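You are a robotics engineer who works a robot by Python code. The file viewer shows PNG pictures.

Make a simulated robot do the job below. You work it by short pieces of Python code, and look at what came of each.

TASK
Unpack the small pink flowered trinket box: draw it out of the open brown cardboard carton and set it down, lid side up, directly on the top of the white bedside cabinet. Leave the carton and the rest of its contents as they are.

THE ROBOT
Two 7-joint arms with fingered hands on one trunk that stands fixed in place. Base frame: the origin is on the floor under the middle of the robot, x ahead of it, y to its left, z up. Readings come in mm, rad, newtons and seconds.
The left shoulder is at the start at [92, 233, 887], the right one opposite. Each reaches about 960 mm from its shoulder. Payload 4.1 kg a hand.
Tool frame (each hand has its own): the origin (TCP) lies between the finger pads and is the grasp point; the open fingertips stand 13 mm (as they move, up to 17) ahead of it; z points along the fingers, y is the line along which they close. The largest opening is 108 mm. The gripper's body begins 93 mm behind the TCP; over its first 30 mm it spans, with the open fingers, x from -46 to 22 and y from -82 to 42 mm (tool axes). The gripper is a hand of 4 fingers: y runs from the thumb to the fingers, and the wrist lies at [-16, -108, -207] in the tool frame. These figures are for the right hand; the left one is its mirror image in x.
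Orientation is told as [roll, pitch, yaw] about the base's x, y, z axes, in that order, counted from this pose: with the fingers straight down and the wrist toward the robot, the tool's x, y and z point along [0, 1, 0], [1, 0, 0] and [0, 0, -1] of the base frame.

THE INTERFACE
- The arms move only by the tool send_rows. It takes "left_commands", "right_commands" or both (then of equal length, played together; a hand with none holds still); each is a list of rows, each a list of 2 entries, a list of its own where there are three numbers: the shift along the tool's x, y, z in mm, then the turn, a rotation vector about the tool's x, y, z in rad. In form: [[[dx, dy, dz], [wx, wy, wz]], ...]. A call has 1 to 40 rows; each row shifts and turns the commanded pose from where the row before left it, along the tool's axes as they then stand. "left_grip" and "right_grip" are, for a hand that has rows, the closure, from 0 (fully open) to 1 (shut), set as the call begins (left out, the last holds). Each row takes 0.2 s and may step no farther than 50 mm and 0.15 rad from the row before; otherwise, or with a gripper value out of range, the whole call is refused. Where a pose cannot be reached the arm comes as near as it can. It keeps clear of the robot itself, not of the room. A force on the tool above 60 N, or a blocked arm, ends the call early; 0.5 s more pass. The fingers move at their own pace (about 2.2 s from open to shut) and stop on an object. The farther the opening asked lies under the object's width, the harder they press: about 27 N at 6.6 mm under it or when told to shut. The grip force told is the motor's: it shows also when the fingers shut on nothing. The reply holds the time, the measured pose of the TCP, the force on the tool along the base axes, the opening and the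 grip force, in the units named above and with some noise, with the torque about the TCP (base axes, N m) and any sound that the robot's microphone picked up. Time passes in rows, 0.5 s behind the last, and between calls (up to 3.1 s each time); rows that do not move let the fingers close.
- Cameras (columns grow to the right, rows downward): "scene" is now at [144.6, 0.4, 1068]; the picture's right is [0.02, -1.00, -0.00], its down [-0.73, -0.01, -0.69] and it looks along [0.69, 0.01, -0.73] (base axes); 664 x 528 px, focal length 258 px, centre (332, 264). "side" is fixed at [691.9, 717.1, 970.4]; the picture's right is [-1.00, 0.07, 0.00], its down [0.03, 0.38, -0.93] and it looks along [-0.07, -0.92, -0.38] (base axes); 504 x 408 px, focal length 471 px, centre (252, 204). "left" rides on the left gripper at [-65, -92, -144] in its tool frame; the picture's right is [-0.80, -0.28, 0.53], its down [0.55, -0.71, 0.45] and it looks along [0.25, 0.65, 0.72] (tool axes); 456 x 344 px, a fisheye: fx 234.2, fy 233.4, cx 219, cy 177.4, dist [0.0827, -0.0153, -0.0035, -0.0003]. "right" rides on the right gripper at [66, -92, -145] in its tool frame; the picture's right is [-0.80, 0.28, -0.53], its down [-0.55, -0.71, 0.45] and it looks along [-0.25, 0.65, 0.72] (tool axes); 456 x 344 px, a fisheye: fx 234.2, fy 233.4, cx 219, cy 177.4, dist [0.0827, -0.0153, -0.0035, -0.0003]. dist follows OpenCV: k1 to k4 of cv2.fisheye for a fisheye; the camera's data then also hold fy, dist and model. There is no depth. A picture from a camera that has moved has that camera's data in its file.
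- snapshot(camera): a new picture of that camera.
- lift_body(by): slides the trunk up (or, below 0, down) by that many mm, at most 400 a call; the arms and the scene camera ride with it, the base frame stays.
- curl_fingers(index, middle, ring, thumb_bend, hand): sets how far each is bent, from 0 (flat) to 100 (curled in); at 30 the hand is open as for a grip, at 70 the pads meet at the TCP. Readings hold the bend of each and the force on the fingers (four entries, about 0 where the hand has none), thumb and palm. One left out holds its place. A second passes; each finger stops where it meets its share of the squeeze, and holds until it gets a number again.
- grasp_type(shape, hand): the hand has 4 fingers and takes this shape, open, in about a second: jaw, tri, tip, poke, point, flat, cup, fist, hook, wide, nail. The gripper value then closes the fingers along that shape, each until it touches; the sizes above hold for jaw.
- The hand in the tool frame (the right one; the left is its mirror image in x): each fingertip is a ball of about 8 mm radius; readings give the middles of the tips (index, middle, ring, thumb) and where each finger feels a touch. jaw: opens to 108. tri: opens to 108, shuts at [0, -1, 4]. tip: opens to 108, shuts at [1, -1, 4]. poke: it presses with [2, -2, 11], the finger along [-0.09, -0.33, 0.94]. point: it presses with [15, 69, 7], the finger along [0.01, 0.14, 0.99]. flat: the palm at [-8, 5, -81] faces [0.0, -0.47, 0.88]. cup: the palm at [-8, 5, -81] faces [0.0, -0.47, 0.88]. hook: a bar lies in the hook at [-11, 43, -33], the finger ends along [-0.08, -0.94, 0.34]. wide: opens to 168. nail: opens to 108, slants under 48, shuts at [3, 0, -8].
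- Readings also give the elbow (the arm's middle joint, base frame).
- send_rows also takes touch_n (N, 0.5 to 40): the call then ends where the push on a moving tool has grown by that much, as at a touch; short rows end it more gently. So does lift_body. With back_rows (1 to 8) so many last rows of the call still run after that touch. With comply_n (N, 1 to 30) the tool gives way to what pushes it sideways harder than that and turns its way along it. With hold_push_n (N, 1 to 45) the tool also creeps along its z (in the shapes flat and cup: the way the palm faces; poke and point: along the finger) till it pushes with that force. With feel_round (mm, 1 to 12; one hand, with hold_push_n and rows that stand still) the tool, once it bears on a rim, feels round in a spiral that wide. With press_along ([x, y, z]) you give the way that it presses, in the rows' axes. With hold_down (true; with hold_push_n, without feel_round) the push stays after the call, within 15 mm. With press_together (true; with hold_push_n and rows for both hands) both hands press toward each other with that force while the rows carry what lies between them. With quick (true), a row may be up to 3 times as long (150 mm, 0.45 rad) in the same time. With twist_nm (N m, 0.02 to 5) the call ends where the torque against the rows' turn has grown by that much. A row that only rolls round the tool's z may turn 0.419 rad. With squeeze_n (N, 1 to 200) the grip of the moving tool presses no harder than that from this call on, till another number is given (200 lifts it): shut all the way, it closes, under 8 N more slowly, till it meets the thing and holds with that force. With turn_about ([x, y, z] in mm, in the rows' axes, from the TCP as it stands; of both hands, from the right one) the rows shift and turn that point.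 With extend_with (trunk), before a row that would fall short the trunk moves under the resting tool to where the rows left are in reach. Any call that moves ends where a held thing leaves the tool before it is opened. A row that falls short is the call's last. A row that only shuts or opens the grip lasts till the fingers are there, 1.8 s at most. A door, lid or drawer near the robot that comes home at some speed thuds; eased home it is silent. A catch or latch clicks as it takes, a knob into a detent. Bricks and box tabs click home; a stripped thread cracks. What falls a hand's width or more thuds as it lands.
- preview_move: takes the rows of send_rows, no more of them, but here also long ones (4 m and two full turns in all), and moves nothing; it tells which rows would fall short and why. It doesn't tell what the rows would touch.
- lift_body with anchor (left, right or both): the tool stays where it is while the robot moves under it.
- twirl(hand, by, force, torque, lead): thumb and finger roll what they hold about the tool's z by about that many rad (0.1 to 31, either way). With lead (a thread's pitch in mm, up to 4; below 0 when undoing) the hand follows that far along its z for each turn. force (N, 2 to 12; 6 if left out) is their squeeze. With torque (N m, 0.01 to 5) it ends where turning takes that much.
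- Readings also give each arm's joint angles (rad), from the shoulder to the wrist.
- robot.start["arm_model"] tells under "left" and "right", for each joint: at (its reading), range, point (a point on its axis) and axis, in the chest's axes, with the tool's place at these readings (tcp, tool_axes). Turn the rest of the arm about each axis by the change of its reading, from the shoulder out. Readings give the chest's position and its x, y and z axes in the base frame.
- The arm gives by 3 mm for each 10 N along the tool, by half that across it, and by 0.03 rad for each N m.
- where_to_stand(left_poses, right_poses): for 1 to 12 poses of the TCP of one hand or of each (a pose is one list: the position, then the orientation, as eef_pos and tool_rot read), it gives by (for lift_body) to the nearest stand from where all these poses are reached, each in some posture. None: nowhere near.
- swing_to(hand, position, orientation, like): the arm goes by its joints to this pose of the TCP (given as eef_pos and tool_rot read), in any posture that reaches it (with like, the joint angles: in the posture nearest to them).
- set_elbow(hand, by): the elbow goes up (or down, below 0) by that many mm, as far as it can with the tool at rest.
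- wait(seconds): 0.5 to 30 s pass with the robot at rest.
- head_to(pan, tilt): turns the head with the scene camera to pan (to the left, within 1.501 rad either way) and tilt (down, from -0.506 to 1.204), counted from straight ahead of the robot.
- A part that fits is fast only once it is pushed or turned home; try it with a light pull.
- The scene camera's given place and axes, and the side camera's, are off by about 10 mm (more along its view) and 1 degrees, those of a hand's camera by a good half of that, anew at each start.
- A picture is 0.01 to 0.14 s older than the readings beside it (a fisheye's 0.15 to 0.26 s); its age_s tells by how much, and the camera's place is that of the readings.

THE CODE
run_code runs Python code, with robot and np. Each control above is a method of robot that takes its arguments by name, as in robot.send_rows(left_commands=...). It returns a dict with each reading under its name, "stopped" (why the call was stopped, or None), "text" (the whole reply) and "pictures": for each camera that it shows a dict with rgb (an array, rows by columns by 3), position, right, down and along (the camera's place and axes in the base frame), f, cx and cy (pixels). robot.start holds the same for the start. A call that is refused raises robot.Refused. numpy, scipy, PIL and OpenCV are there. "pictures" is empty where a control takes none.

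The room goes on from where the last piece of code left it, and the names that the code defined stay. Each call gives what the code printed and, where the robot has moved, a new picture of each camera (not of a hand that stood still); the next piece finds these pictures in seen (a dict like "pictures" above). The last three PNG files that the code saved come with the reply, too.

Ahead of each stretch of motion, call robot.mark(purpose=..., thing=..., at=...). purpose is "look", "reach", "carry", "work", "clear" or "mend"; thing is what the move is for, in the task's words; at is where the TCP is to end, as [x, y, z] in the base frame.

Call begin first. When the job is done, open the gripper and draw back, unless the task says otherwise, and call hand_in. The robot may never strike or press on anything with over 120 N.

Request:
begin()

```text
The code runs in /workdir/runs/start0.
time: 0.0
left_eef_pos: [585.9, 89.6, 736.6]
left_tool_rot: [0.002, -0.001, -0.002]
left_contact_force: [-0.2, -0.1, -0.5]
left_torque: [0.07, 0.0, -0.01]
left_gripper_width: 107.8
left_grip_force: 0.0
left_shape: jaw
left_bend: [30.0, 30.0, 30.0, 30.0]
left_finger forces: [0.1, 0.0, 0.0, 0.1, 0.0, 0.1]
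left_fingertips: [[-9.0, 61.3, 3.9], [9.7, 62.0, 3.8], [27.5, 61.5, 0.6], [6.9, -60.7, 2.4]]
left_joint angles: [1.484, 0.937, -1.093, 1.943, -2.028, 1.532, -1.841]
left_elbow: [414.0, 433.4, 935.4]
right_eef_pos: [556.2, -380.9, 737.4]
right_tool_rot: [0.0, 0.001, -0.001]
right_contact_force: [0.0, -0.3, 0.5]
right_torque: [-0.04, -0.03, 0.0]
right_gripper_width: 107.7
right_grip_force: 0.0
right_shape: jaw
right_bend: [30.0, 30.0, 30.0, 30.0]
right_finger forces: [0.1, 0.0, 0.1, 0.1, 0.0, 0.1]
right_fingertips: [[9.3, 60.8, 4.6], [-10.0, 60.6, 3.6], [-28.1, 61.1, -0.5], [-6.5, -61.6, 1.6]]
right_joint angles: [0.696, 1.546, -0.419, 1.948, -1.806, 1.241, -2.515]
right_elbow: [192.3, -607.1, 899.7]
trunk travel left (down, up): [-375.0, 565.0]
chest position: [3.6, -2.0, 868.9]
chest axes: [[1.0, 0.0, -0.0038], [0.0, 1.0, 0.0011], [0.0038, -0.0011, 1.0]]
head pan, tilt: [0.017, 0.81]
at 0 s; pictures: scene, right, left, side
```

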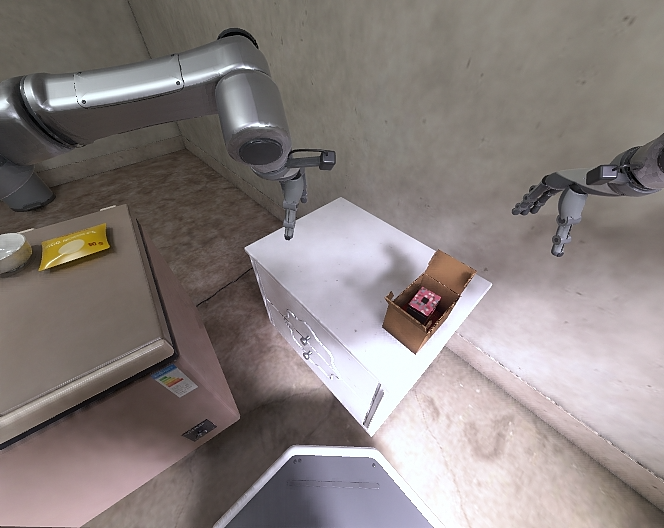

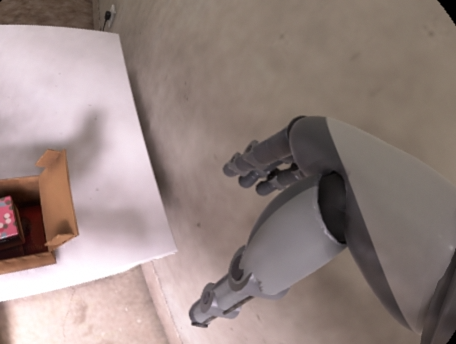

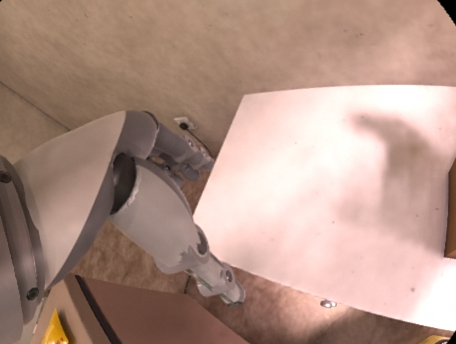

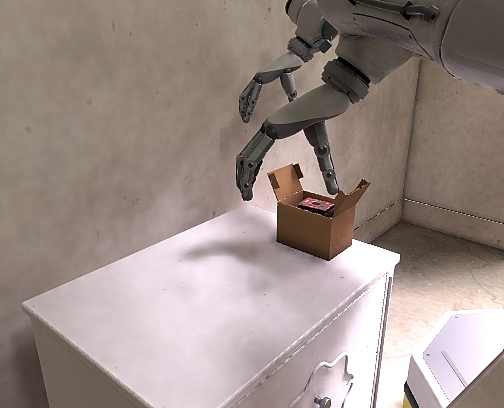

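```python
from PIL import Image
import cv2
S=robot.start
print(S.keys())
for k,p in S['pictures'].items():
    print(k,{a:(b if a!='rgb' else b.shape) for a,b in p.items()})
def crop(p,box,scale,name):
    im=Image.fromarray(p['rgb'] if isinstance(p,dict) else p).crop(box)
    im=im.resize((im.width*scale,im.height*scale),Image.BICUBIC)
    im.save(name)
P=S['pictures']
crop(P['scene'],(370,235,500,365),8,'a.png')
crop(P['side'],(255,150,385,275),8,'b.png')
crop(P['right'],(0,130,120,290),7,'c.png')
print(S['arm_model'])
```

```text
dict_keys(['stopped', 'text', 'time', 'left_eef_pos', 'left_tool_rot', 'left_contact_force', 'left_torque', 'left_gripper_width', 'left_grip_force', 'left_shape', 'left_bend', 'left_finger forces', 'left_fingertips', 'left_joint angles', 'left_elbow', 'right_eef_pos', 'right_tool_rot', 'right_contact_force', 'right_torque', 'right_gripper_width', 'right_grip_force', 'right_shape', 'right_bend', 'right_finger forces', 'right_fingertips', 'right_joint angles', 'right_elbow', 'trunk travel left (down, up)', 'chest position', 'chest axes', 'head pan, tilt', 'pictures', 'arm_model'])
scene {'position': array([1.446e+02, 4.000e-01, 1.068e+03]), 'right': array([ 0.0175, -0.9998, -0.0012]), 'down': array([-0.7266, -0.0119, -0.687 ]), 'along': array([ 0.6869,  0.0129, -0.7267]), 'f': 257.8, 'cx': 332.0, 'cy': 264.0, 'age_s': 0.048, 'rgb': (528, 664, 3)}
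right {'position': array([ 465.5, -314.5,  882.8]), 'right': array([ 0.2847, -0.7979,  0.5313]), 'down': array([-0.7058, -0.5495, -0.447 ]), 'along': array([ 0.6487, -0.2478, -0.7195]), 'f': 234.2, 'cx': 219.0, 'cy': 177.4, 'fy': 233.4, 'dist': array([ 0.0827, -0.0153, -0.0035, -0.0003]), 'model': 'fisheye', 'age_s': 0.216, 'rgb': (344, 456, 3)}
left {'position': array([494.8,  23.1, 880.6]), 'right': array([-0.284 , -0.798 , -0.5316]), 'down': array([-0.7065,  0.549 , -0.4466]), 'along': array([ 0.6482,  0.2487, -0.7197]), 'f': 234.2, 'cx': 219.0, 'cy': 177.4, 'fy': 233.4, 'dist': array([ 0.0827, -0.0153, -0.0035, -0.0003]), 'model': 'fisheye', 'age_s': 0.234, 'rgb': (344, 456, 3)}
side {'position': array([691.9, 717.1, 970.4]), 'right': array([-0.9973,  0.0733,  0.    ]), 'down': array([ 0.0278,  0.3785, -0.9252]), 'along': array([-0.0678, -0.9227, -0.3795]), 'f': 470.7, 'cx': 252.0, 'cy': 204.0, 'age_s': 0.114, 'rgb': (408, 504, 3)}
{'left': {'at': [1.48353, 0.93759, -1.09293, 1.94308, -2.0279, 1.53188, -1.84167], 'range': [[-1.15192, 2.96706], [-0.40143, 2.56563], [-2.56563, 2.56563], [0.03491, 2.51327], [-2.86234, 2.86234], [-2.00713, 2.00713], [-3.00197, 3.00197]], 'point': [[66.7, 166.6, 0.4], [88.3, 234.4, 19.3], [180.2, 302.1, 32.1], [412.5, 434.8, 67.9], [467.4, 341.2, 87.3], [470.5, 107.6, 78.9], [503.9, 107.6, 35.2]], 'axis': [[0.0011, -0.9557, -0.2944], [0.0835, -0.2933, 0.9524], [-0.8, -0.5896, -0.1114], [0.1991, -0.0856, -0.9762], [-0.2362, 0.9626, -0.1326], [0.7656, 0.2684, 0.5846], [-0.6071, 0.001, 0.7946]], 'slides': [False, False, False, False, False, False, False], 'tcp': [580.1, 91.1, -127.3], 'tool_axes': [[0.0, 1.0, -0.0013], [1.0, 0.0, 0.0066], [0.0066, -0.0013, -1.0]]}, 'right': {'at': [0.69674, 1.54689, -0.41905, 1.94779, -1.80607, 1.24145, -2.51572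], 'range': [[-1.15192, 2.96706], [-0.40143, 2.56563], [-2.56563, 2.56563], [0.03491, 2.51327], [-2.86234, 2.86234], [-2.00713, 2.00713], [-3.00197, 3.00197]], 'point': [[66.7, -164.7, 0.7], [80.6, -236.8, 5.7], [104.1, -349.1, 11.3], [188.7, -604.5, 32.0], [290.8, -572.1, 58.2], [441.2, -394.7, 81.6], [474.6, -394.8, 37.9]], 'axis': [[-0.0011, -0.955, 0.2966], [-0.7646, -0.1903, -0.6158], [0.2041, -0.9777, 0.0488], [-0.2474, -0.0033, 0.9689], [0.8055, 0.555, 0.2076], [-0.4659, 0.8097, -0.3568], [0.607, -0.0009, -0.7947]], 'slides': [False, False, False, False, False, False, False], 'tcp': [550.8, -378.8, -124.7], 'tool_axes': [[-0.0005, 1.0, -0.0015], [1.0, 0.0005, 0.0065], [0.0065, -0.0015, -1.0]]}}
at 0 s; pictures: a.png, b.png, c.png
```

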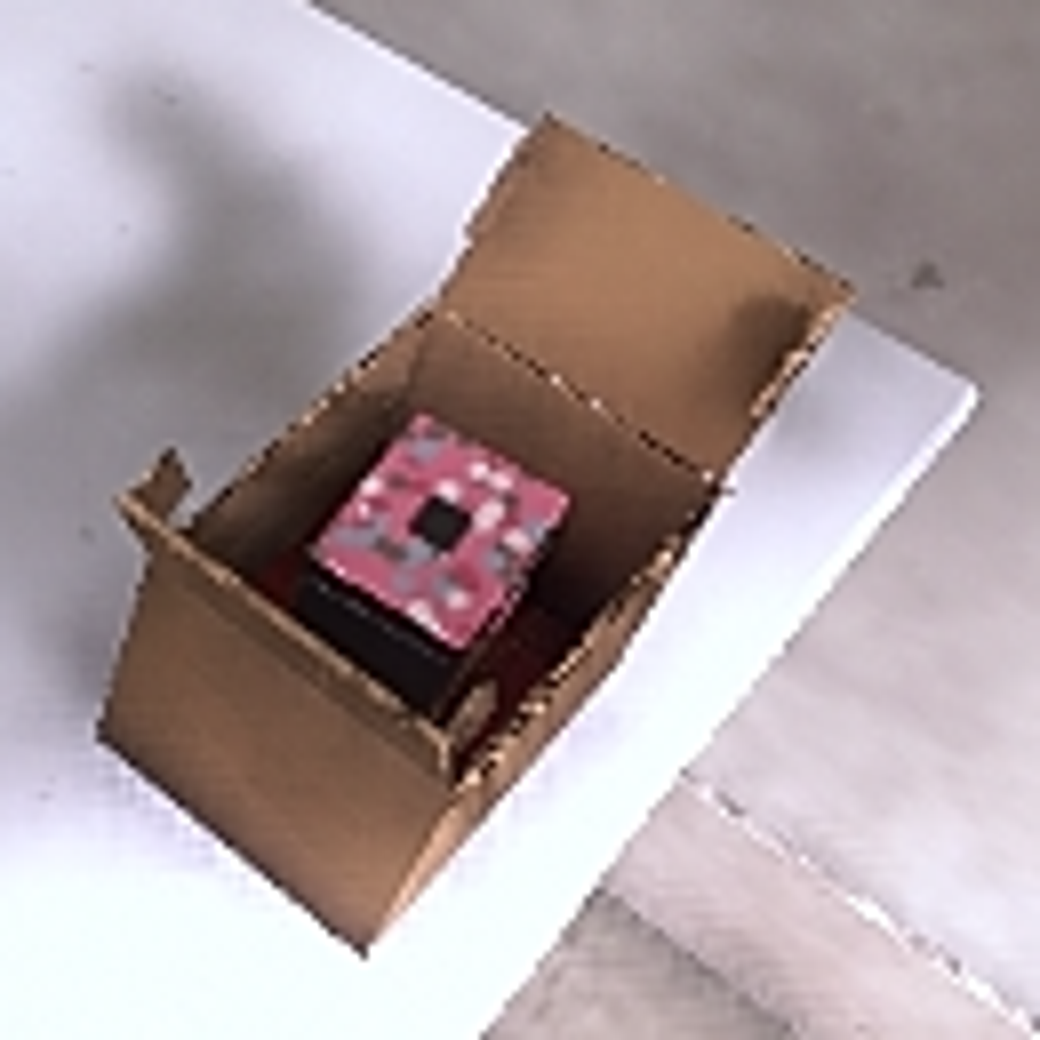

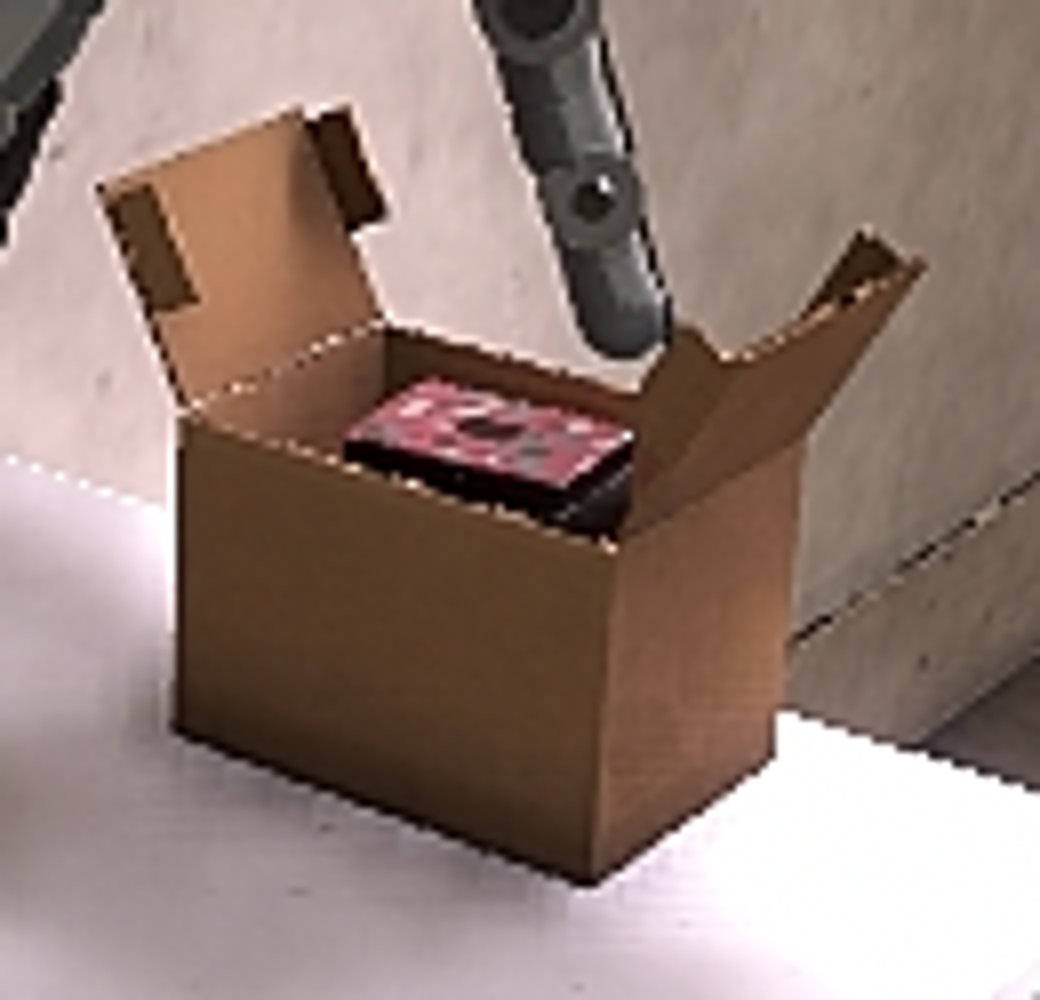

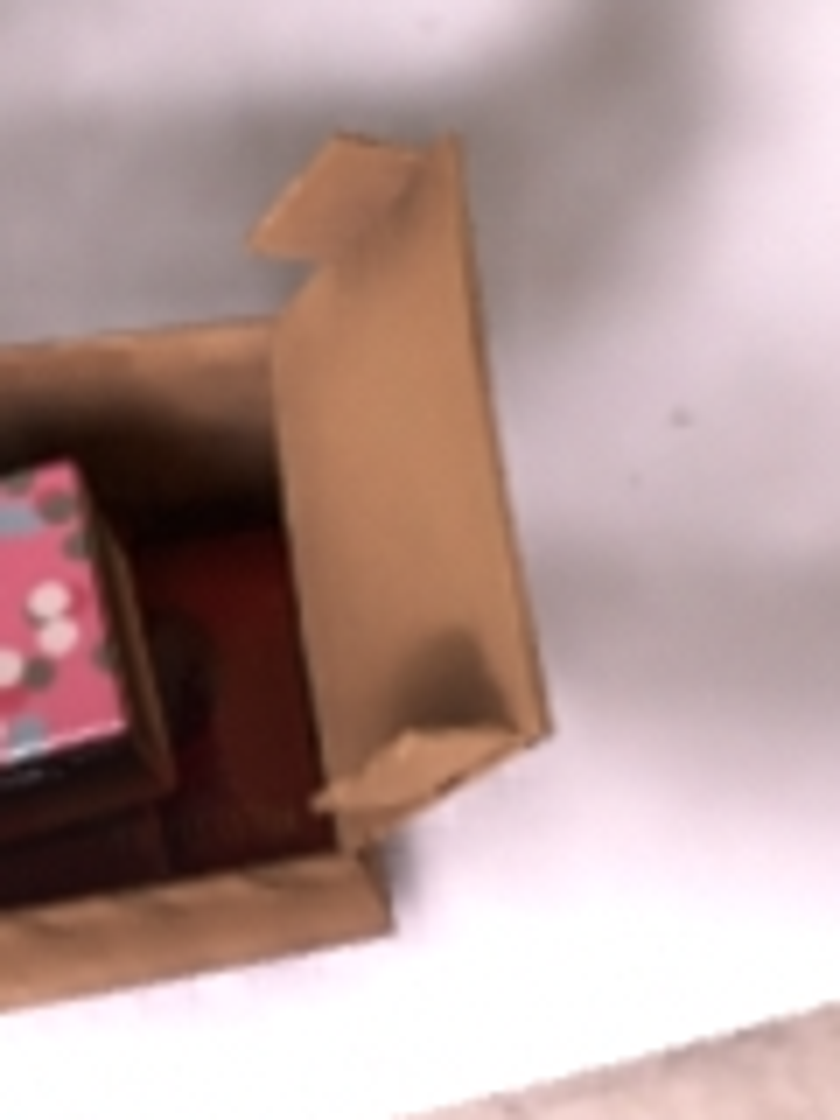

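```python
def ray(p,u,v):
    if p.get('model')=='fisheye':
        K=np.array([[p['f'],0,p['cx']],[0,p['fy'],p['cy']],[0,0,1]])
        x,y=cv2.fisheye.undistortPoints(np.array([[[u,v]]],float),K,np.array(p['dist'],float))[0,0]
    else:
        x=(u-p['cx'])/p['f'];y=(v-p['cy'])/p['f']
    d=p['along']+x*p['right']+y*p['down']
    return np.array(p['position'],float),d/np.linalg.norm(d)
def proj(p,X):
    X=np.atleast_2d(np.array(X,float))-p['position']
    c=np.stack([X@p['right'],X@p['down'],X@p['along']],1)
    if p.get('model')=='fisheye':
        r=np.hypot(c[:,0],c[:,1]);th=np.arctan2(r,c[:,2]);k=p['dist']
        td=th*(1+k[0]*th**2+k[1]*th**4+k[2]*th**6+k[3]*th**8)
        return np.stack([p['cx']+p['f']*td*c[:,0]/r,p['cy']+p['fy']*td*c[:,1]/r],1)
    return np.stack([p['cx']+p['f']*c[:,0]/c[:,2],p['cy']+p['f']*c[:,1]/c[:,2]],1)
def tri(rays):
    A=np.zeros((3,3));b=np.zeros(3)
    for o,d in rays:
        M=np.eye(3)-np.outer(d,d);A+=M;b+=M@o
    X=np.linalg.solve(A,b)
    return X,[round(float(np.linalg.norm(np.cross(X-o,d))),1) for o,d in rays]
def onz(r,z):
    o,d=r;return o+d*(z-o[2])/d[2]
sc=lambda u,v:ray(P['scene'],370+u/8-.5,235+v/8-.5)
sd=lambda u,v:ray(P['side'],255+u/8-.5,150+v/8-.5)
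rt=lambda u,v:ray(P['right'],0+u/7-.5,130+v/7-.5)
np.set_printoptions(precision=1,suppress=True)
pts={'lidA':[sc(415,412),sd(345,435),rt(72,460)],'lidB':[sc(572,490),sd(430,378),rt(126,726)],'lidC':[sc(460,648),sd(633,432)],'lidD':[sc(308,553),sd(565,487)],
'rimFL':[sc(437,308),sd(183,413),rt(275,322)],'rimFR':[sc(725,487),sd(383,323),rt(350,850)],'rimNL':[sc(160,555),sd(615,545)],'rimNR':[sc(460,792),sd(805,440)],
'botNL':[sc(98,738),sd(595,885)],'botNR':[sc(367,957),sd(775,758)],
'flapFL':[sc(548,115),sd(98,187),rt(460,135)],'flapFR':[sc(855,293),sd(300,108),rt(552,735)],
'flapNL':[sc(117,500),sd(728,362)],'flapNR':[sc(447,740),sd(925,262)]}
for k,r in pts.items():
    print(k,*tri(r), tri(r[:2])[0] if len(r)>2 else '', tri([r[0],r[2]])[0] if len(r)>2 else '',tri([r[1],r[2]])[0] if len(r)>2 else '')
cab={'c1':[ray(P['scene'],245,248),None],}
print('corner near right', tri([ray(P['scene'],373,433),ray(P['side'],399,256)]))
print('corner far left', tri([ray(P['scene'],341,197),ray(P['side'],22,303),ray(P['left'],244,95),ray(P['right'],119,34)]))
print('corner far right', tri([ray(P['scene'],492,283),ray(P['side'],247,204),ray(P['right'],177,251)]))
```

```text
lidA [ 522.8 -193.6  596.7] [6.4, 6.5, 7.4] [ 527.3 -202.6  590.2] [ 514.8 -194.2  609.5] [ 524.2 -187.3  594.9]
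lidB [ 493.7 -229.9  598.5] [6.9, 6.7, 7.4] [ 497.9 -239.9  591.6] [ 486.5 -229.5  612. ] [ 494.8 -223.9  596.2]
lidC [ 449.1 -198.4  589.1] [0.8, 0.8]   
lidD [ 476.7 -161.9  590.6] [0.6, 0.6]   
rimFL [ 563.2 -207.1  598.3] [7.9, 7.2, 8.5] [ 568.4 -218.4  590.9] [ 551.7 -207.4  613.6] [ 565.4 -199.4  596.7]
rimFR [ 497.8 -272.2  597.9] [8.3, 7.5, 8.5] [ 502.3 -285.6  589.9] [ 489.3 -269.9  612.7] [ 499.9 -265.4  596.5]
rimNL [ 473.6 -120.   592.8] [0.8, 0.8]   
rimNR [ 405.6 -187.8  590.1] [0.5, 0.5]   
botNL [ 472.4 -116.5  498.2] [0.6, 0.6]   
botNR [ 405.5 -186.7  495.5] [1.4, 1.4]   
flapFL [ 585.5 -229.9  655. ] [7.7, 6.4, 7.8] [ 590.8 -240.3  649.7] [ 572.8 -229.8  670. ] [ 587.6 -222.4  652.1]
flapFR [ 519.9 -294.8  654.1] [7.4, 7.2, 8.1] [ 524.9 -307.3  648.1] [ 510.  -291.5  668.1] [ 521.8 -288.9  652.2]
flapNL [453.8 -98.5 647.8] [1.0, 1.0]   
flapNR [ 386.4 -164.7  648.3] [0.0, 0.0]   
corner near right (array([288. , -97.9, 491.1]), [44.0, 44.0])
corner far left (array([1041.2,   -7.3,  502.3]), [12.4, 4.3, 7.1, 5.6])
corner far right (array([ 615.5, -434.5,  498. ]), [9.0, 5.2, 8.8])
at 0 s; pictures: none, as the robot has not moved
```

```python
def avg(cam,n=6):
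    ims=[]
    for i in range(n):
        r=robot.snapshot(camera=cam)
        p=r['pictures'][cam] if 'pictures' in r else r
        ims.append(p['rgb'].astype(float))
    q=dict(p);q['rgb']=np.mean(ims,0);return q
def cropg(p,box,scale,name,g=1.0,interp=cv2.INTER_CUBIC):
    a=p['rgb'][box[1]:box[3],box[0]:box[2]].astype(np.float32)/255
    a=cv2.resize(a,None,fx=scale,fy=scale,interpolation=interp)
    a=np.clip(a,0,1)**g
    Image.fromarray((a*255).astype(np.uint8)).save(name)
A0={c:avg(c) for c in ['scene','side','right','left']}
cropg(A0['scene'],(395,275,455,335),16,'a.png',0.5)
cropg(A0['side'],(290,185,345,225),18,'b.png',0.5)
cropg(A0['right'],(0,180,70,280),10,'c.png',0.5)
print(r.keys() if isinstance(r,dict) else '')
```

```text
at 0 s; pictures: a.png, b.png, c.png
```

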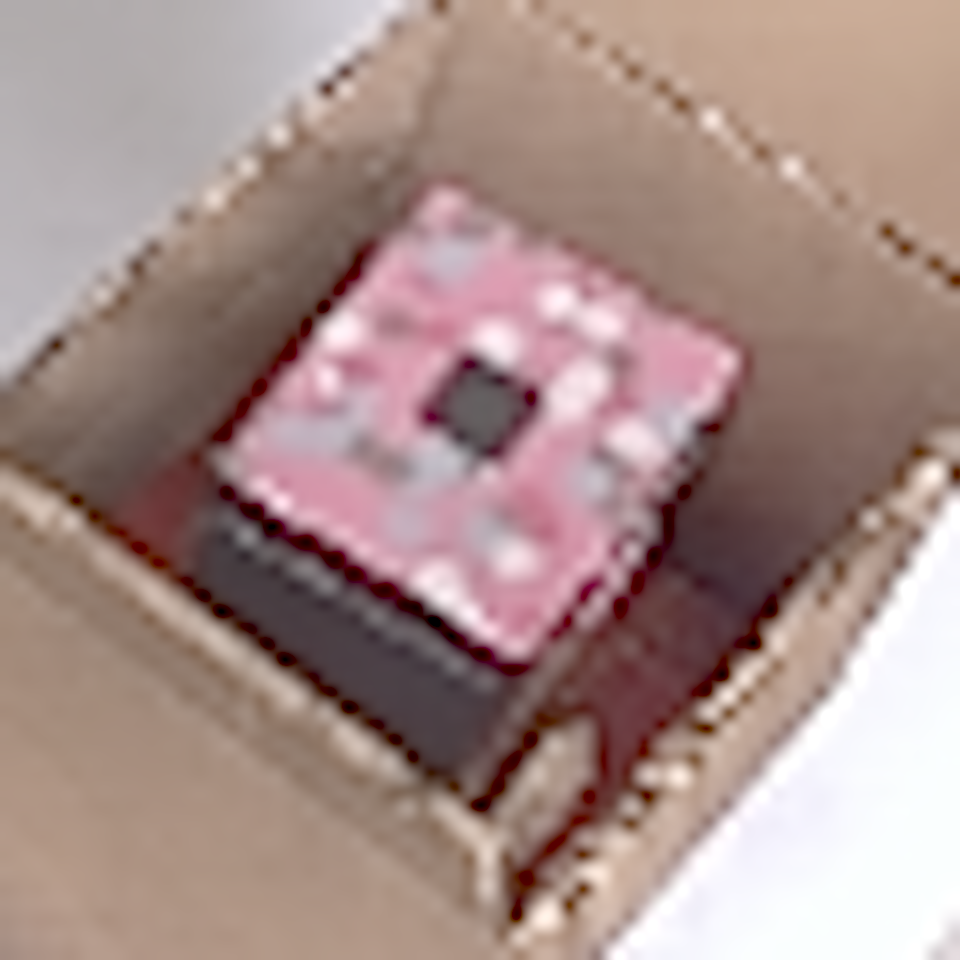

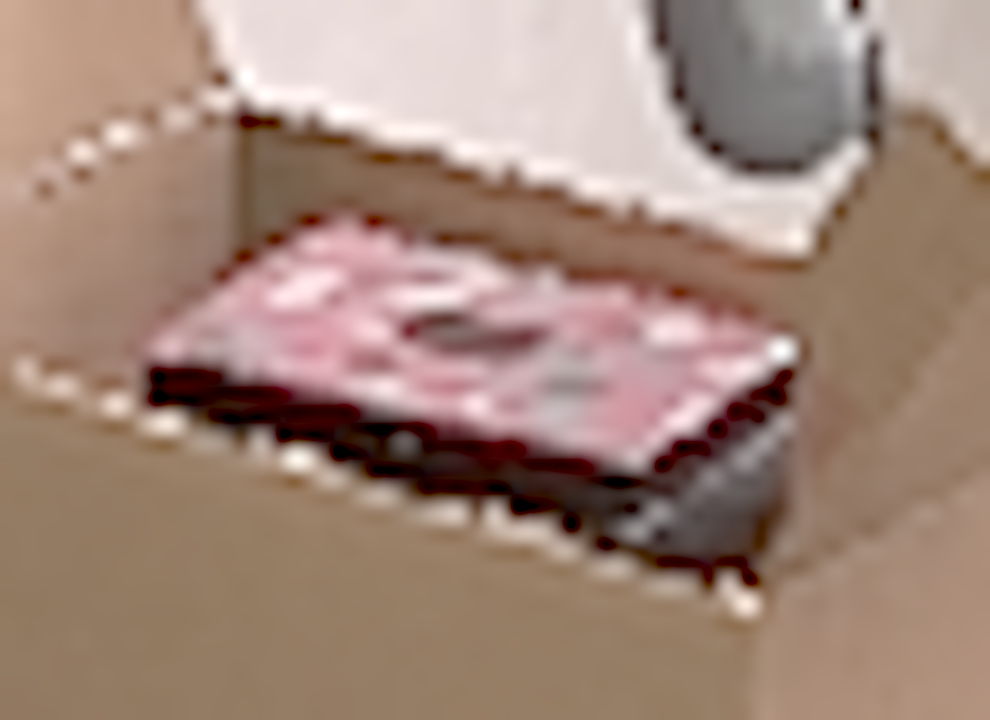

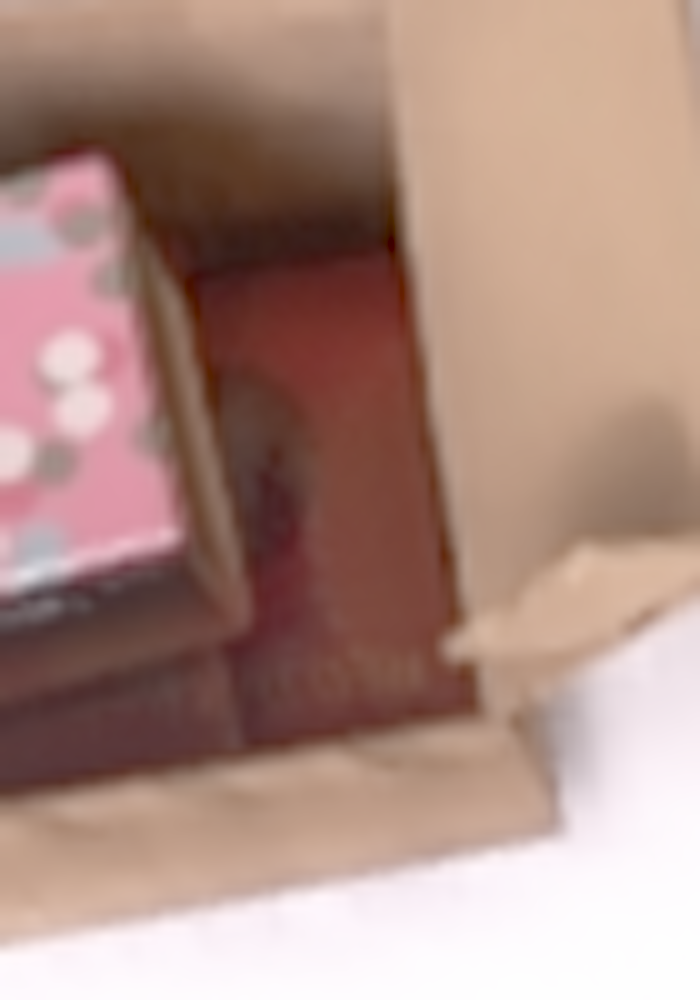

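```python
from scipy.spatial.transform import Rotation as Rot
R0=np.array([[0,1,0],[1,0,0],[0,0,-1]],float).T
def Rof(rpy): return Rot.from_euler('xyz',rpy).as_matrix()@R0
def tips(st,h): 
    return np.array(st[h+'_eef_pos'])+np.array(st[h+'_fingertips'])@Rof(st[h+'_tool_rot']).T
def over(p,box,scale,X,rad=8,g=0.7,lines=None):
    a=p['rgb'][box[1]:box[3],box[0]:box[2]].astype(np.float32)/255
    a=cv2.resize(a,None,fx=scale,fy=scale,interpolation=cv2.INTER_CUBIC)
    a=(np.clip(a,0,1)**g*255).astype(np.uint8).copy()
    if X is not None and len(X):
        uv=proj(p,X)
        for x,(u,v) in zip(X,uv):
            d=np.linalg.norm(x-p['position']) if p.get('model') else (x-p['position'])@p['along']
            c=(int((u+.5-box[0])*scale),int((v+.5-box[1])*scale))
            cv2.circle(a,c,max(2,int(rad*p['f']/d*scale)),(0,255,0),1);cv2.circle(a,c,2,(255,0,0),-1)
    for L in (lines or []):
        L=np.array(L);Q=np.vstack([np.linspace(L[i],L[i+1],8) for i in range(len(L)-1)])
        uv=(proj(p,Q)+.5-np.array(box[:2]))*scale
        cv2.polylines(a,[uv.astype(np.int32)],False,(0,255,255),1)
    return a
TL=tips(S,'left');TR=tips(S,'right');T=np.vstack([TL,TR])
print(T)
a=np.hstack([over(A0['scene'],(265,190,325,260),10,T),over(A0['scene'],(500,195,580,265),10,T)])
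Image.fromarray(a).save('a.png')
Image.fromarray(over(A0['side'],(225,85,355,215),8,T)).save('b.png')
Image.fromarray(np.hstack([over(A0['right'],(170,130,310,340),5,T),over(A0['left'],(140,115,280,325),5,T)])).save('c.png')
for c in A0: print(c,proj(A0[c],T))
```

```text
[[ 647.2   80.5  732.7]
 [ 647.9   99.2  732.9]
 [ 647.5  117.   736.1]
 [ 525.2   96.6  734.2]
 [ 617.  -371.7  732.7]
 [ 616.8 -391.   733.7]
 [ 617.3 -409.1  737.8]
 [ 494.6 -387.3  735.9]]
scene [[301.  204.6]
 [292.9 204.3]
 [284.9 203.2]
 [286.5 239.3]
 [506.2 214.3]
 [515.4 214.1]
 [524.7 212.5]
 [545.1 252.4]]
side [[250.6 188.6]
 [251.  193.1]
 [252.2 195.5]
 [336.4 189.4]
 [249.8 120.8]
 [249.3 118.7]
 [248.6 115.4]
 [300.6 117.3]]
right [[ -33.5  -26.6]
 [ -37.6  -29.2]
 [ -41.6  -32.9]
 [-107.1    9.4]
 [ 228.6  168.5]
 [ 244.9  179.3]
 [ 261.7  187.3]
 [ 201.4  305.7]]
left [[207.8 166.6]
 [192.3 176.9]
 [176.5 185.8]
 [234.9 304. ]
 [506.7 -12. ]
 [510.3 -15.1]
 [512.8 -19.9]
 [576.4  36. ]]
at 0 s; pictures: a.png, b.png, c.png
```

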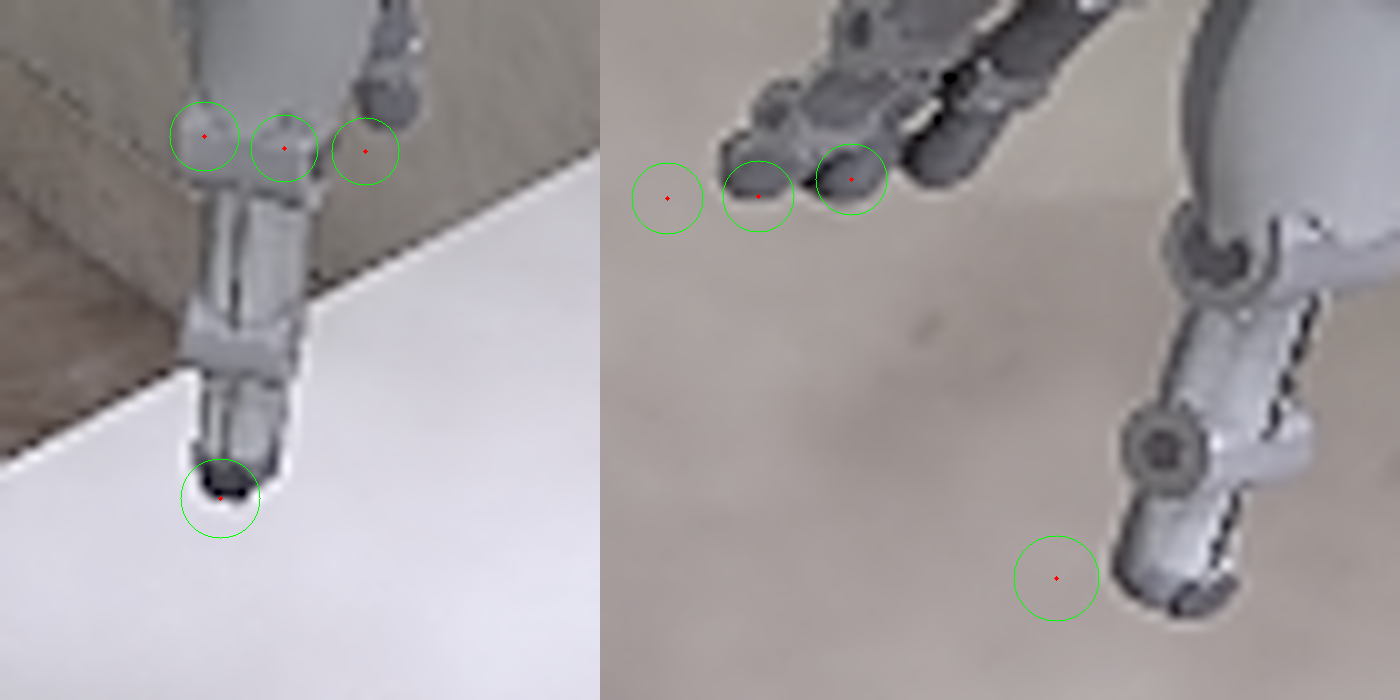

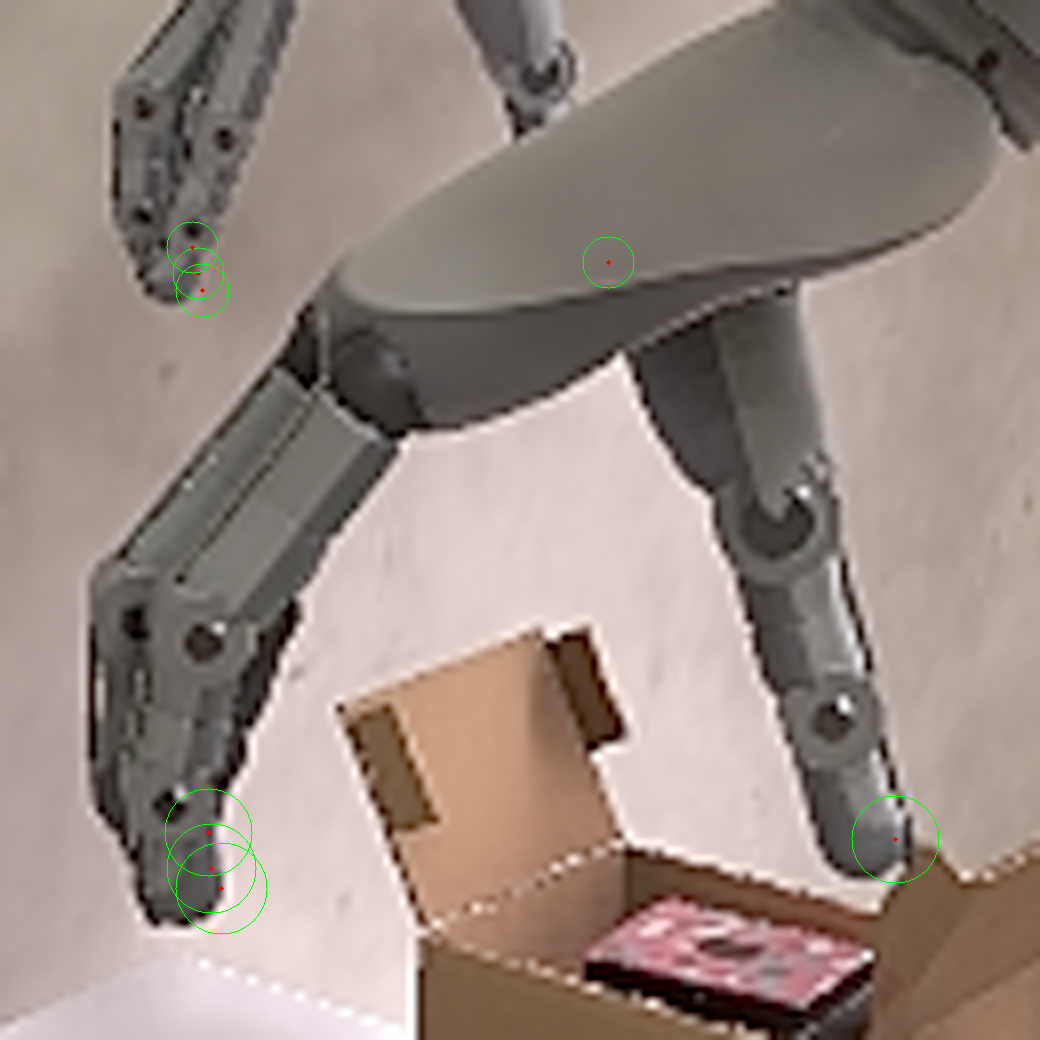

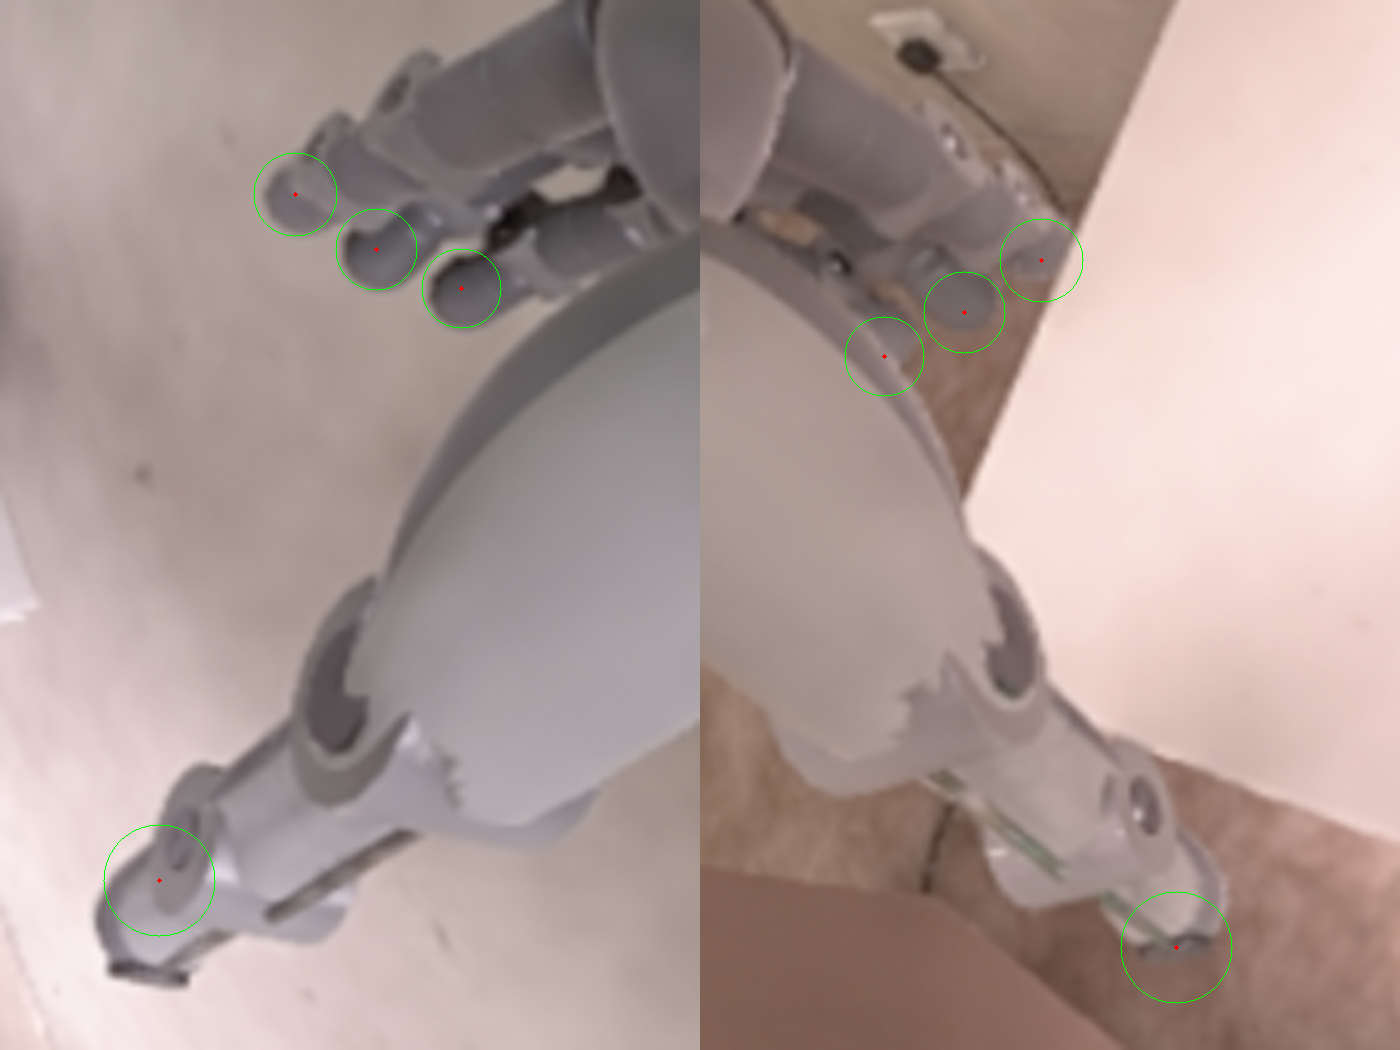

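```python
from scipy.optimize import least_squares
def corr(p,d):
    # d: shift (cam axes, mm), rotvec (cam axes)
    C=np.stack([p['right'],p['down'],p['along']],1)
    U,_,Vt=np.linalg.svd(C);C=U@Vt
    C2=C@Rot.from_rotvec(d[3:]).as_matrix()
    q=dict(p);q['position']=p['position']+C@d[:3];q['right'],q['down'],q['along']=C2.T
    return q
def px(o,s): return lambda u,v:(o[0]+u/s-.5,o[1]+v/s-.5)
a_=px((370,235),8);b_=px((255,150),8);c_=px((0,130),7)
views={'scene0':('scene',A0['scene']),'side0':('side',A0['side']),'right0':('right',A0['right']),'left0':('left',A0['left'])}
obs=[]  # (view, name, uv, sigma)
def add(n,s=0.7,**k):
    for v,uv in k.items(): obs.append((v,n,np.array(uv,float),s))
add('lidA',scene0=a_(415,412),side0=b_(345,435),right0=c_(72,460))
add('lidB',scene0=a_(572,490),side0=b_(430,378),right0=c_(126,726))
add('lidC',scene0=a_(460,648),side0=b_(633,432))
add('lidD',scene0=a_(308,553),side0=b_(565,487))
add('rimFL',scene0=a_(437,308),side0=b_(183,413),right0=c_(275,322))
add('rimFR',scene0=a_(725,487),side0=b_(383,323),right0=c_(350,850))
add('rimNL',1.5,scene0=a_(160,555),side0=b_(615,545))
add('rimNR',1.0,scene0=a_(460,792),side0=b_(805,440))
add('botNL',scene0=a_(98,738),side0=b_(595,885))
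add('botNR',scene0=a_(367,957),side0=b_(775,758))
add('botFR',scene0=a_(622,668),right0=c_(395,935))
add('flapFL',scene0=a_(548,115),side0=b_(98,187),right0=c_(460,135))
add('flapFR',scene0=a_(855,293),side0=b_(300,108),right0=c_(552,735))
add('flapNL',1.0,scene0=a_(117,500),side0=b_(728,362))
add('flapNR',1.0,scene0=a_(447,740),side0=b_(925,262))
add('cabFL',1.5,scene0=(341,197),side0=(22,303),left0=(244,95),right0=(119,34))
add('cabFR',1.5,scene0=(492,283),side0=(247,204),right0=(177,251))
known={}
s1=px((500,195),10);s2=px((265,190),10);s3=px((225,85),8);s4=px((170,130),5);s5=px((140,115),5)
for i,n in enumerate(['Li','Lm','Lr','Lt','Ri','Rm','Rr','Rt']): known[n]=T[i]
add('Ri',1.0,scene0=s1(155,168),side0=s3(168,275),right0=s4(300,198))
add('Rm',1.0,scene0=s1(250,170),right0=s4(378,252))
add('Rr',1.0,scene0=s1(340,157),right0=s4(465,290))
add('Rt',2.0,scene0=s1(565,565),right0=s4(148,915))
add('Li',1.0,scene0=s2(388,100),left0=s5(335,245))
add('Lm',1.0,left0=s5(262,295))
add('Lr',1.0,side0=s3(183,885))
add('Lt',1.5,scene0=s2(235,455),side0=s3(860,835),left0=s5(475,895))
cams=['scene','side','right','left']
sig={'scene':[7,7,12,.012,.012,.012],'side':[7,7,12,.012,.012,.012],'right':[4,4,6,.007,.007,.007],'left':[4,4,6,.007,.007,.007]}
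def BA(verbose=True):
    names=sorted({o[1] for o in obs if o[1] not in known})
    X0=[]
    for n in names:
        rs=[ray(views[v][1],*uv) for v,m,uv,s in obs if m==n]
        X0.append(tri(rs)[0])
    def unpack(x):
        D={c:x[6*i:6*i+6]*np.array(sig[c]) for i,c in enumerate(cams)}
        X=dict(zip(names,x[24:].reshape(-1,3)));X.update(known);return D,X
    def res(x):
        D,X=unpack(x);V={v:corr(p,D[c]) for v,(c,p) in views.items()}
        r=[x[:24]]
        for v,n,uv,s in obs: r.append((proj(V[v],X[n])[0]-uv)/s)
        return np.concatenate(r)
    sol=least_squares(res,np.r_[np.zeros(24),np.ravel(X0)],loss='soft_l1',f_scale=2)
    D,X=unpack(sol.x)
    if verbose:
        for c in cams: print(c,D[c][:3],np.degrees(D[c][3:]))
        for n in names: print(n,X[n])
        r=sol.fun[24:].reshape(-1,2)
        print([(o[0],o[1],np.round(e*o[3],1).tolist()) for o,e in zip(obs,r) if np.abs(e).max()>1.5])
    return D,X
D,X=BA()
for a,b in [('lidD','lidA'),('lidC','lidB'),('lidC','lidD'),('lidB','lidA'),('rimNL','rimFL'),('rimNR','rimFR'),('rimFR','rimFL')]:
    d=X[b]-X[a];print(a,b,np.linalg.norm(d).round(1),np.degrees(np.arctan2(d[1],d[0])).round(1))
sc0=corr(A0['scene'],D['scene'])
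for uv in [(245,248),(341,197),(492,283),(373,433)]: print(onz(ray(sc0,*uv),X['botNL'][2]))
```

```text
scene [-2.8  4.8 14.3] [-0.1 -0.3 -0.5]
side [ 3.8 -1.3  3.8] [-0.2  0.2  0.2]
right [ 0.3 -1.   6.6] [-0.2 -0.1 -0.5]
left [ 0.2  3.7 -7.3] [0.  0.2 0.2]
botFR [ 495.9 -269.7  503.3]
botNL [ 468.  -107.5  501.8]
botNR [ 402.7 -175.3  500.1]
cabFL [1033.6   -6.5  499.4]
cabFR [ 612.9 -427.2  498.4]
flapFL [ 583.8 -226.   651.1]
flapFR [ 519.1 -290.4  650.2]
flapNL [449.  -89.8 649.1]
flapNR [ 383.4 -153.3  650.6]
lidA [ 521.4 -190.4  592.6]
lidB [ 492.5 -226.6  594.1]
lidC [ 445.  -185.9  592.3]
lidD [ 471.8 -150.7  593.3]
rimFL [ 561.5 -203.2  594.9]
rimFR [ 497.1 -267.9  594.4]
rimNL [ 468.7 -110.5  595.1]
rimNR [ 402.5 -175.8  593.4]
[]
lidD lidA 63.5 -38.6
lidC lidB 62.5 -40.5
lidC lidD 44.3 52.7
lidB lidA 46.3 51.4
rimNL rimFL 131.2 -45.0
rimNR rimFR 132.0 -44.3
rimFR rimFL 91.4 45.1
[731.7 291.2 501.8]
[1029.9   -7.6  501.8]
[ 611.1 -424.8  501.8]
[250.5 -68.8 501.8]
at 0 s; pictures: none, as the robot has not moved
```

```python
sd0=corr(A0['side'],D['side'])
Rl=Rof(S['left_tool_rot']);pl=np.array(S['left_eef_pos'])
# grid in tool y,z at plane of the middle finger
def gridimg(p,pos,R,x,box,scale,ys,zs):
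    lines=[[pos+R@np.array([x,y,zs[0]]),pos+R@np.array([x,y,zs[-1]])] for y in ys]+[[pos+R@np.array([x,ys[0],z]),pos+R@np.array([x,ys[-1],z])] for z in zs]
    return over(p,box,scale,None,lines=lines,g=0.6)
def rectify(p,pos,R,x,yr,zr,s=7,g=0.6):
    ys=np.arange(yr[0],yr[1],1/s);zs=np.arange(zr[0],zr[1],1/s)
    Y,Z=np.meshgrid(ys,zs)
    Xw=pos+np.stack([np.full(Y.size,x),Y.ravel(),Z.ravel()],1)@R.T
    uv=proj(p,Xw).reshape(*Y.shape,2).astype(np.float32)
    a=cv2.remap(p['rgb'].astype(np.float32)/255,uv[...,0],uv[...,1],cv2.INTER_CUBIC)
    a=(np.clip(a,0,1)**g*255).astype(np.uint8).copy()
    for y in range(int(np.ceil(yr[0]/10))*10,int(yr[1]),10):
        u=int((y-yr[0])*s);cv2.line(a,(u,0),(u,a.shape[0]),(0,255,255),1);cv2.putText(a,str(y),(u+2,12),0,.4,(255,255,0),1)
    for z in range(int(np.ceil(zr[0]/10))*10,int(zr[1]),10):
        v=int((z-zr[0])*s);cv2.line(a,(0,v),(a.shape[1],v),(0,255,255),1);cv2.putText(a,str(z),(2,v-2),0,.4,(255,255,0),1)
    return a
Image.fromarray(rectify(sd0,pl,Rl,10,(-90,100),(-120,25))).save('a.png')
```

```text
at 0 s; pictures: a.png
```

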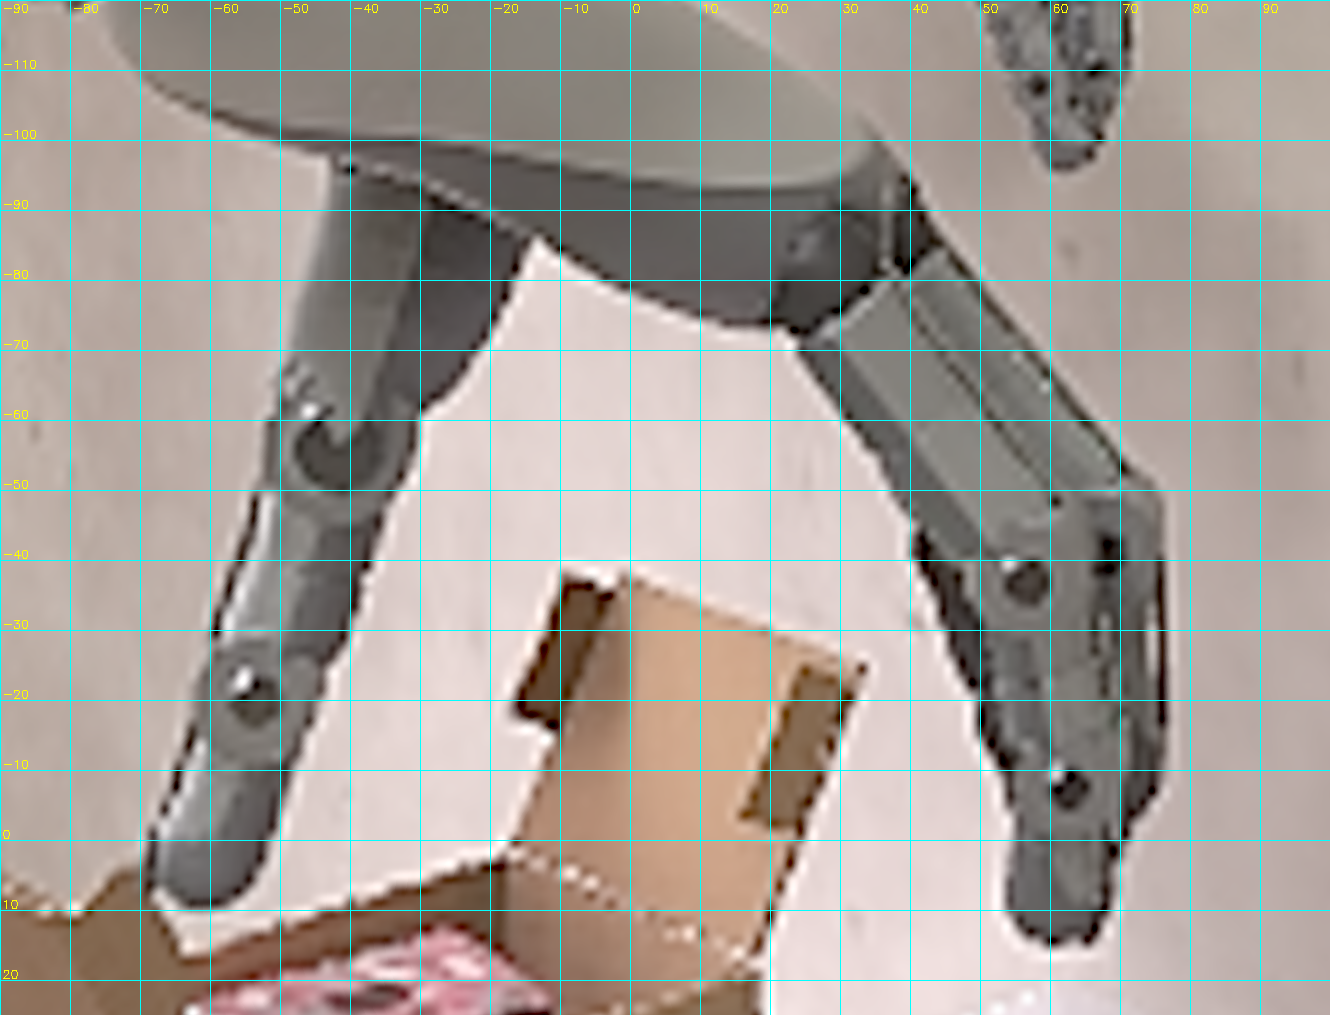

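```python
from scipy.spatial.transform import Slerp
def rows_from(p0,R0_,poses):
    rows=[];p=np.array(p0,float);R=R0_
    for q,Q in poses:
        rows.append([(R.T@(q-p)).tolist(),Rot.from_matrix(R.T@Q).as_rotvec().tolist()]);p=np.array(q,float);R=Q
    return rows
def ease(n): 
    t=np.arange(1,n+1)/n;return 0.5-0.5*np.cos(np.pi*t)
def bez(ctrl,s):
    c=[np.array(x,float) for x in ctrl]
    while len(c)>1: c=[a+(b-a)*s for a,b in zip(c[:-1],c[1:])]
    return c[0]
def path(ctrl,Ra,Rb,n):
    ss=np.linspace(0,1,200);Q=np.array([bez(ctrl,s) for s in ss]);L=np.r_[0,np.cumsum(np.linalg.norm(np.diff(Q,axis=0),axis=1))]
    sl=Slerp([0,1],Rot.from_matrix([Ra,Rb]))
    return [(bez(ctrl,np.interp(e*L[-1],L,ss)),sl(min(1,e)).as_matrix()) for e in ease(n)]
yaw=np.radians(-39)
Rg=Rof([0,0,yaw])
box=np.mean([X['lid'+k] for k in 'ABCD'],0);print(box)
g=box+Rg@np.array([-9,-2,0]);print(g)
pre=np.array([g[0],g[1],660])
poses=path([pl,[g[0]+15,g[1]+40,735],pre],Rl,Rg,13)
rows=rows_from(pl,Rl,poses)
for q,_ in poses: print(q)
print(max(np.linalg.norm(r[0]) for r in rows))
more=[(np.array([g[0],g[1],580.]),Rg),(np.array([g[0],g[1],660.]),Rg),(np.array([600,-70,640.]),Rg),(np.array([600,-70,525.]),Rg)]
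r=robot.preview_move(left_commands=rows_from(pl,Rl,poses+more));print(r['text'] if 'text' in r else r)
```

```text
[ 482.7 -188.4  593.1]
[ 475.5 -194.1  593.1]
[584.2  85.2 736.6]
[579.1  72.3 736.4]
[571.1  51.7 735.9]
[560.4  24.5 734.7]
[547.8  -7.7 732.4]
[534.1 -42.8 728.4]
[520.1 -78.8 722.4]
[ 506.7 -113.2  713.8]
[ 494.9 -143.6  702.4]
[ 485.6 -167.7  688.8]
[ 479.5 -183.7  674.7]
[ 476.4 -191.8  664. ]
[ 475.5 -194.1  660. ]
39.05466435301452
every row is in reach
left fingertips at the last pose, as now bent (base frame): [[641.0, -115.0, 522.0], [654.0, -101.0, 522.0], [665.0, -87.0, 526.0], [556.0, -26.0, 524.0]]
at 0 s; pictures: scene, side
```

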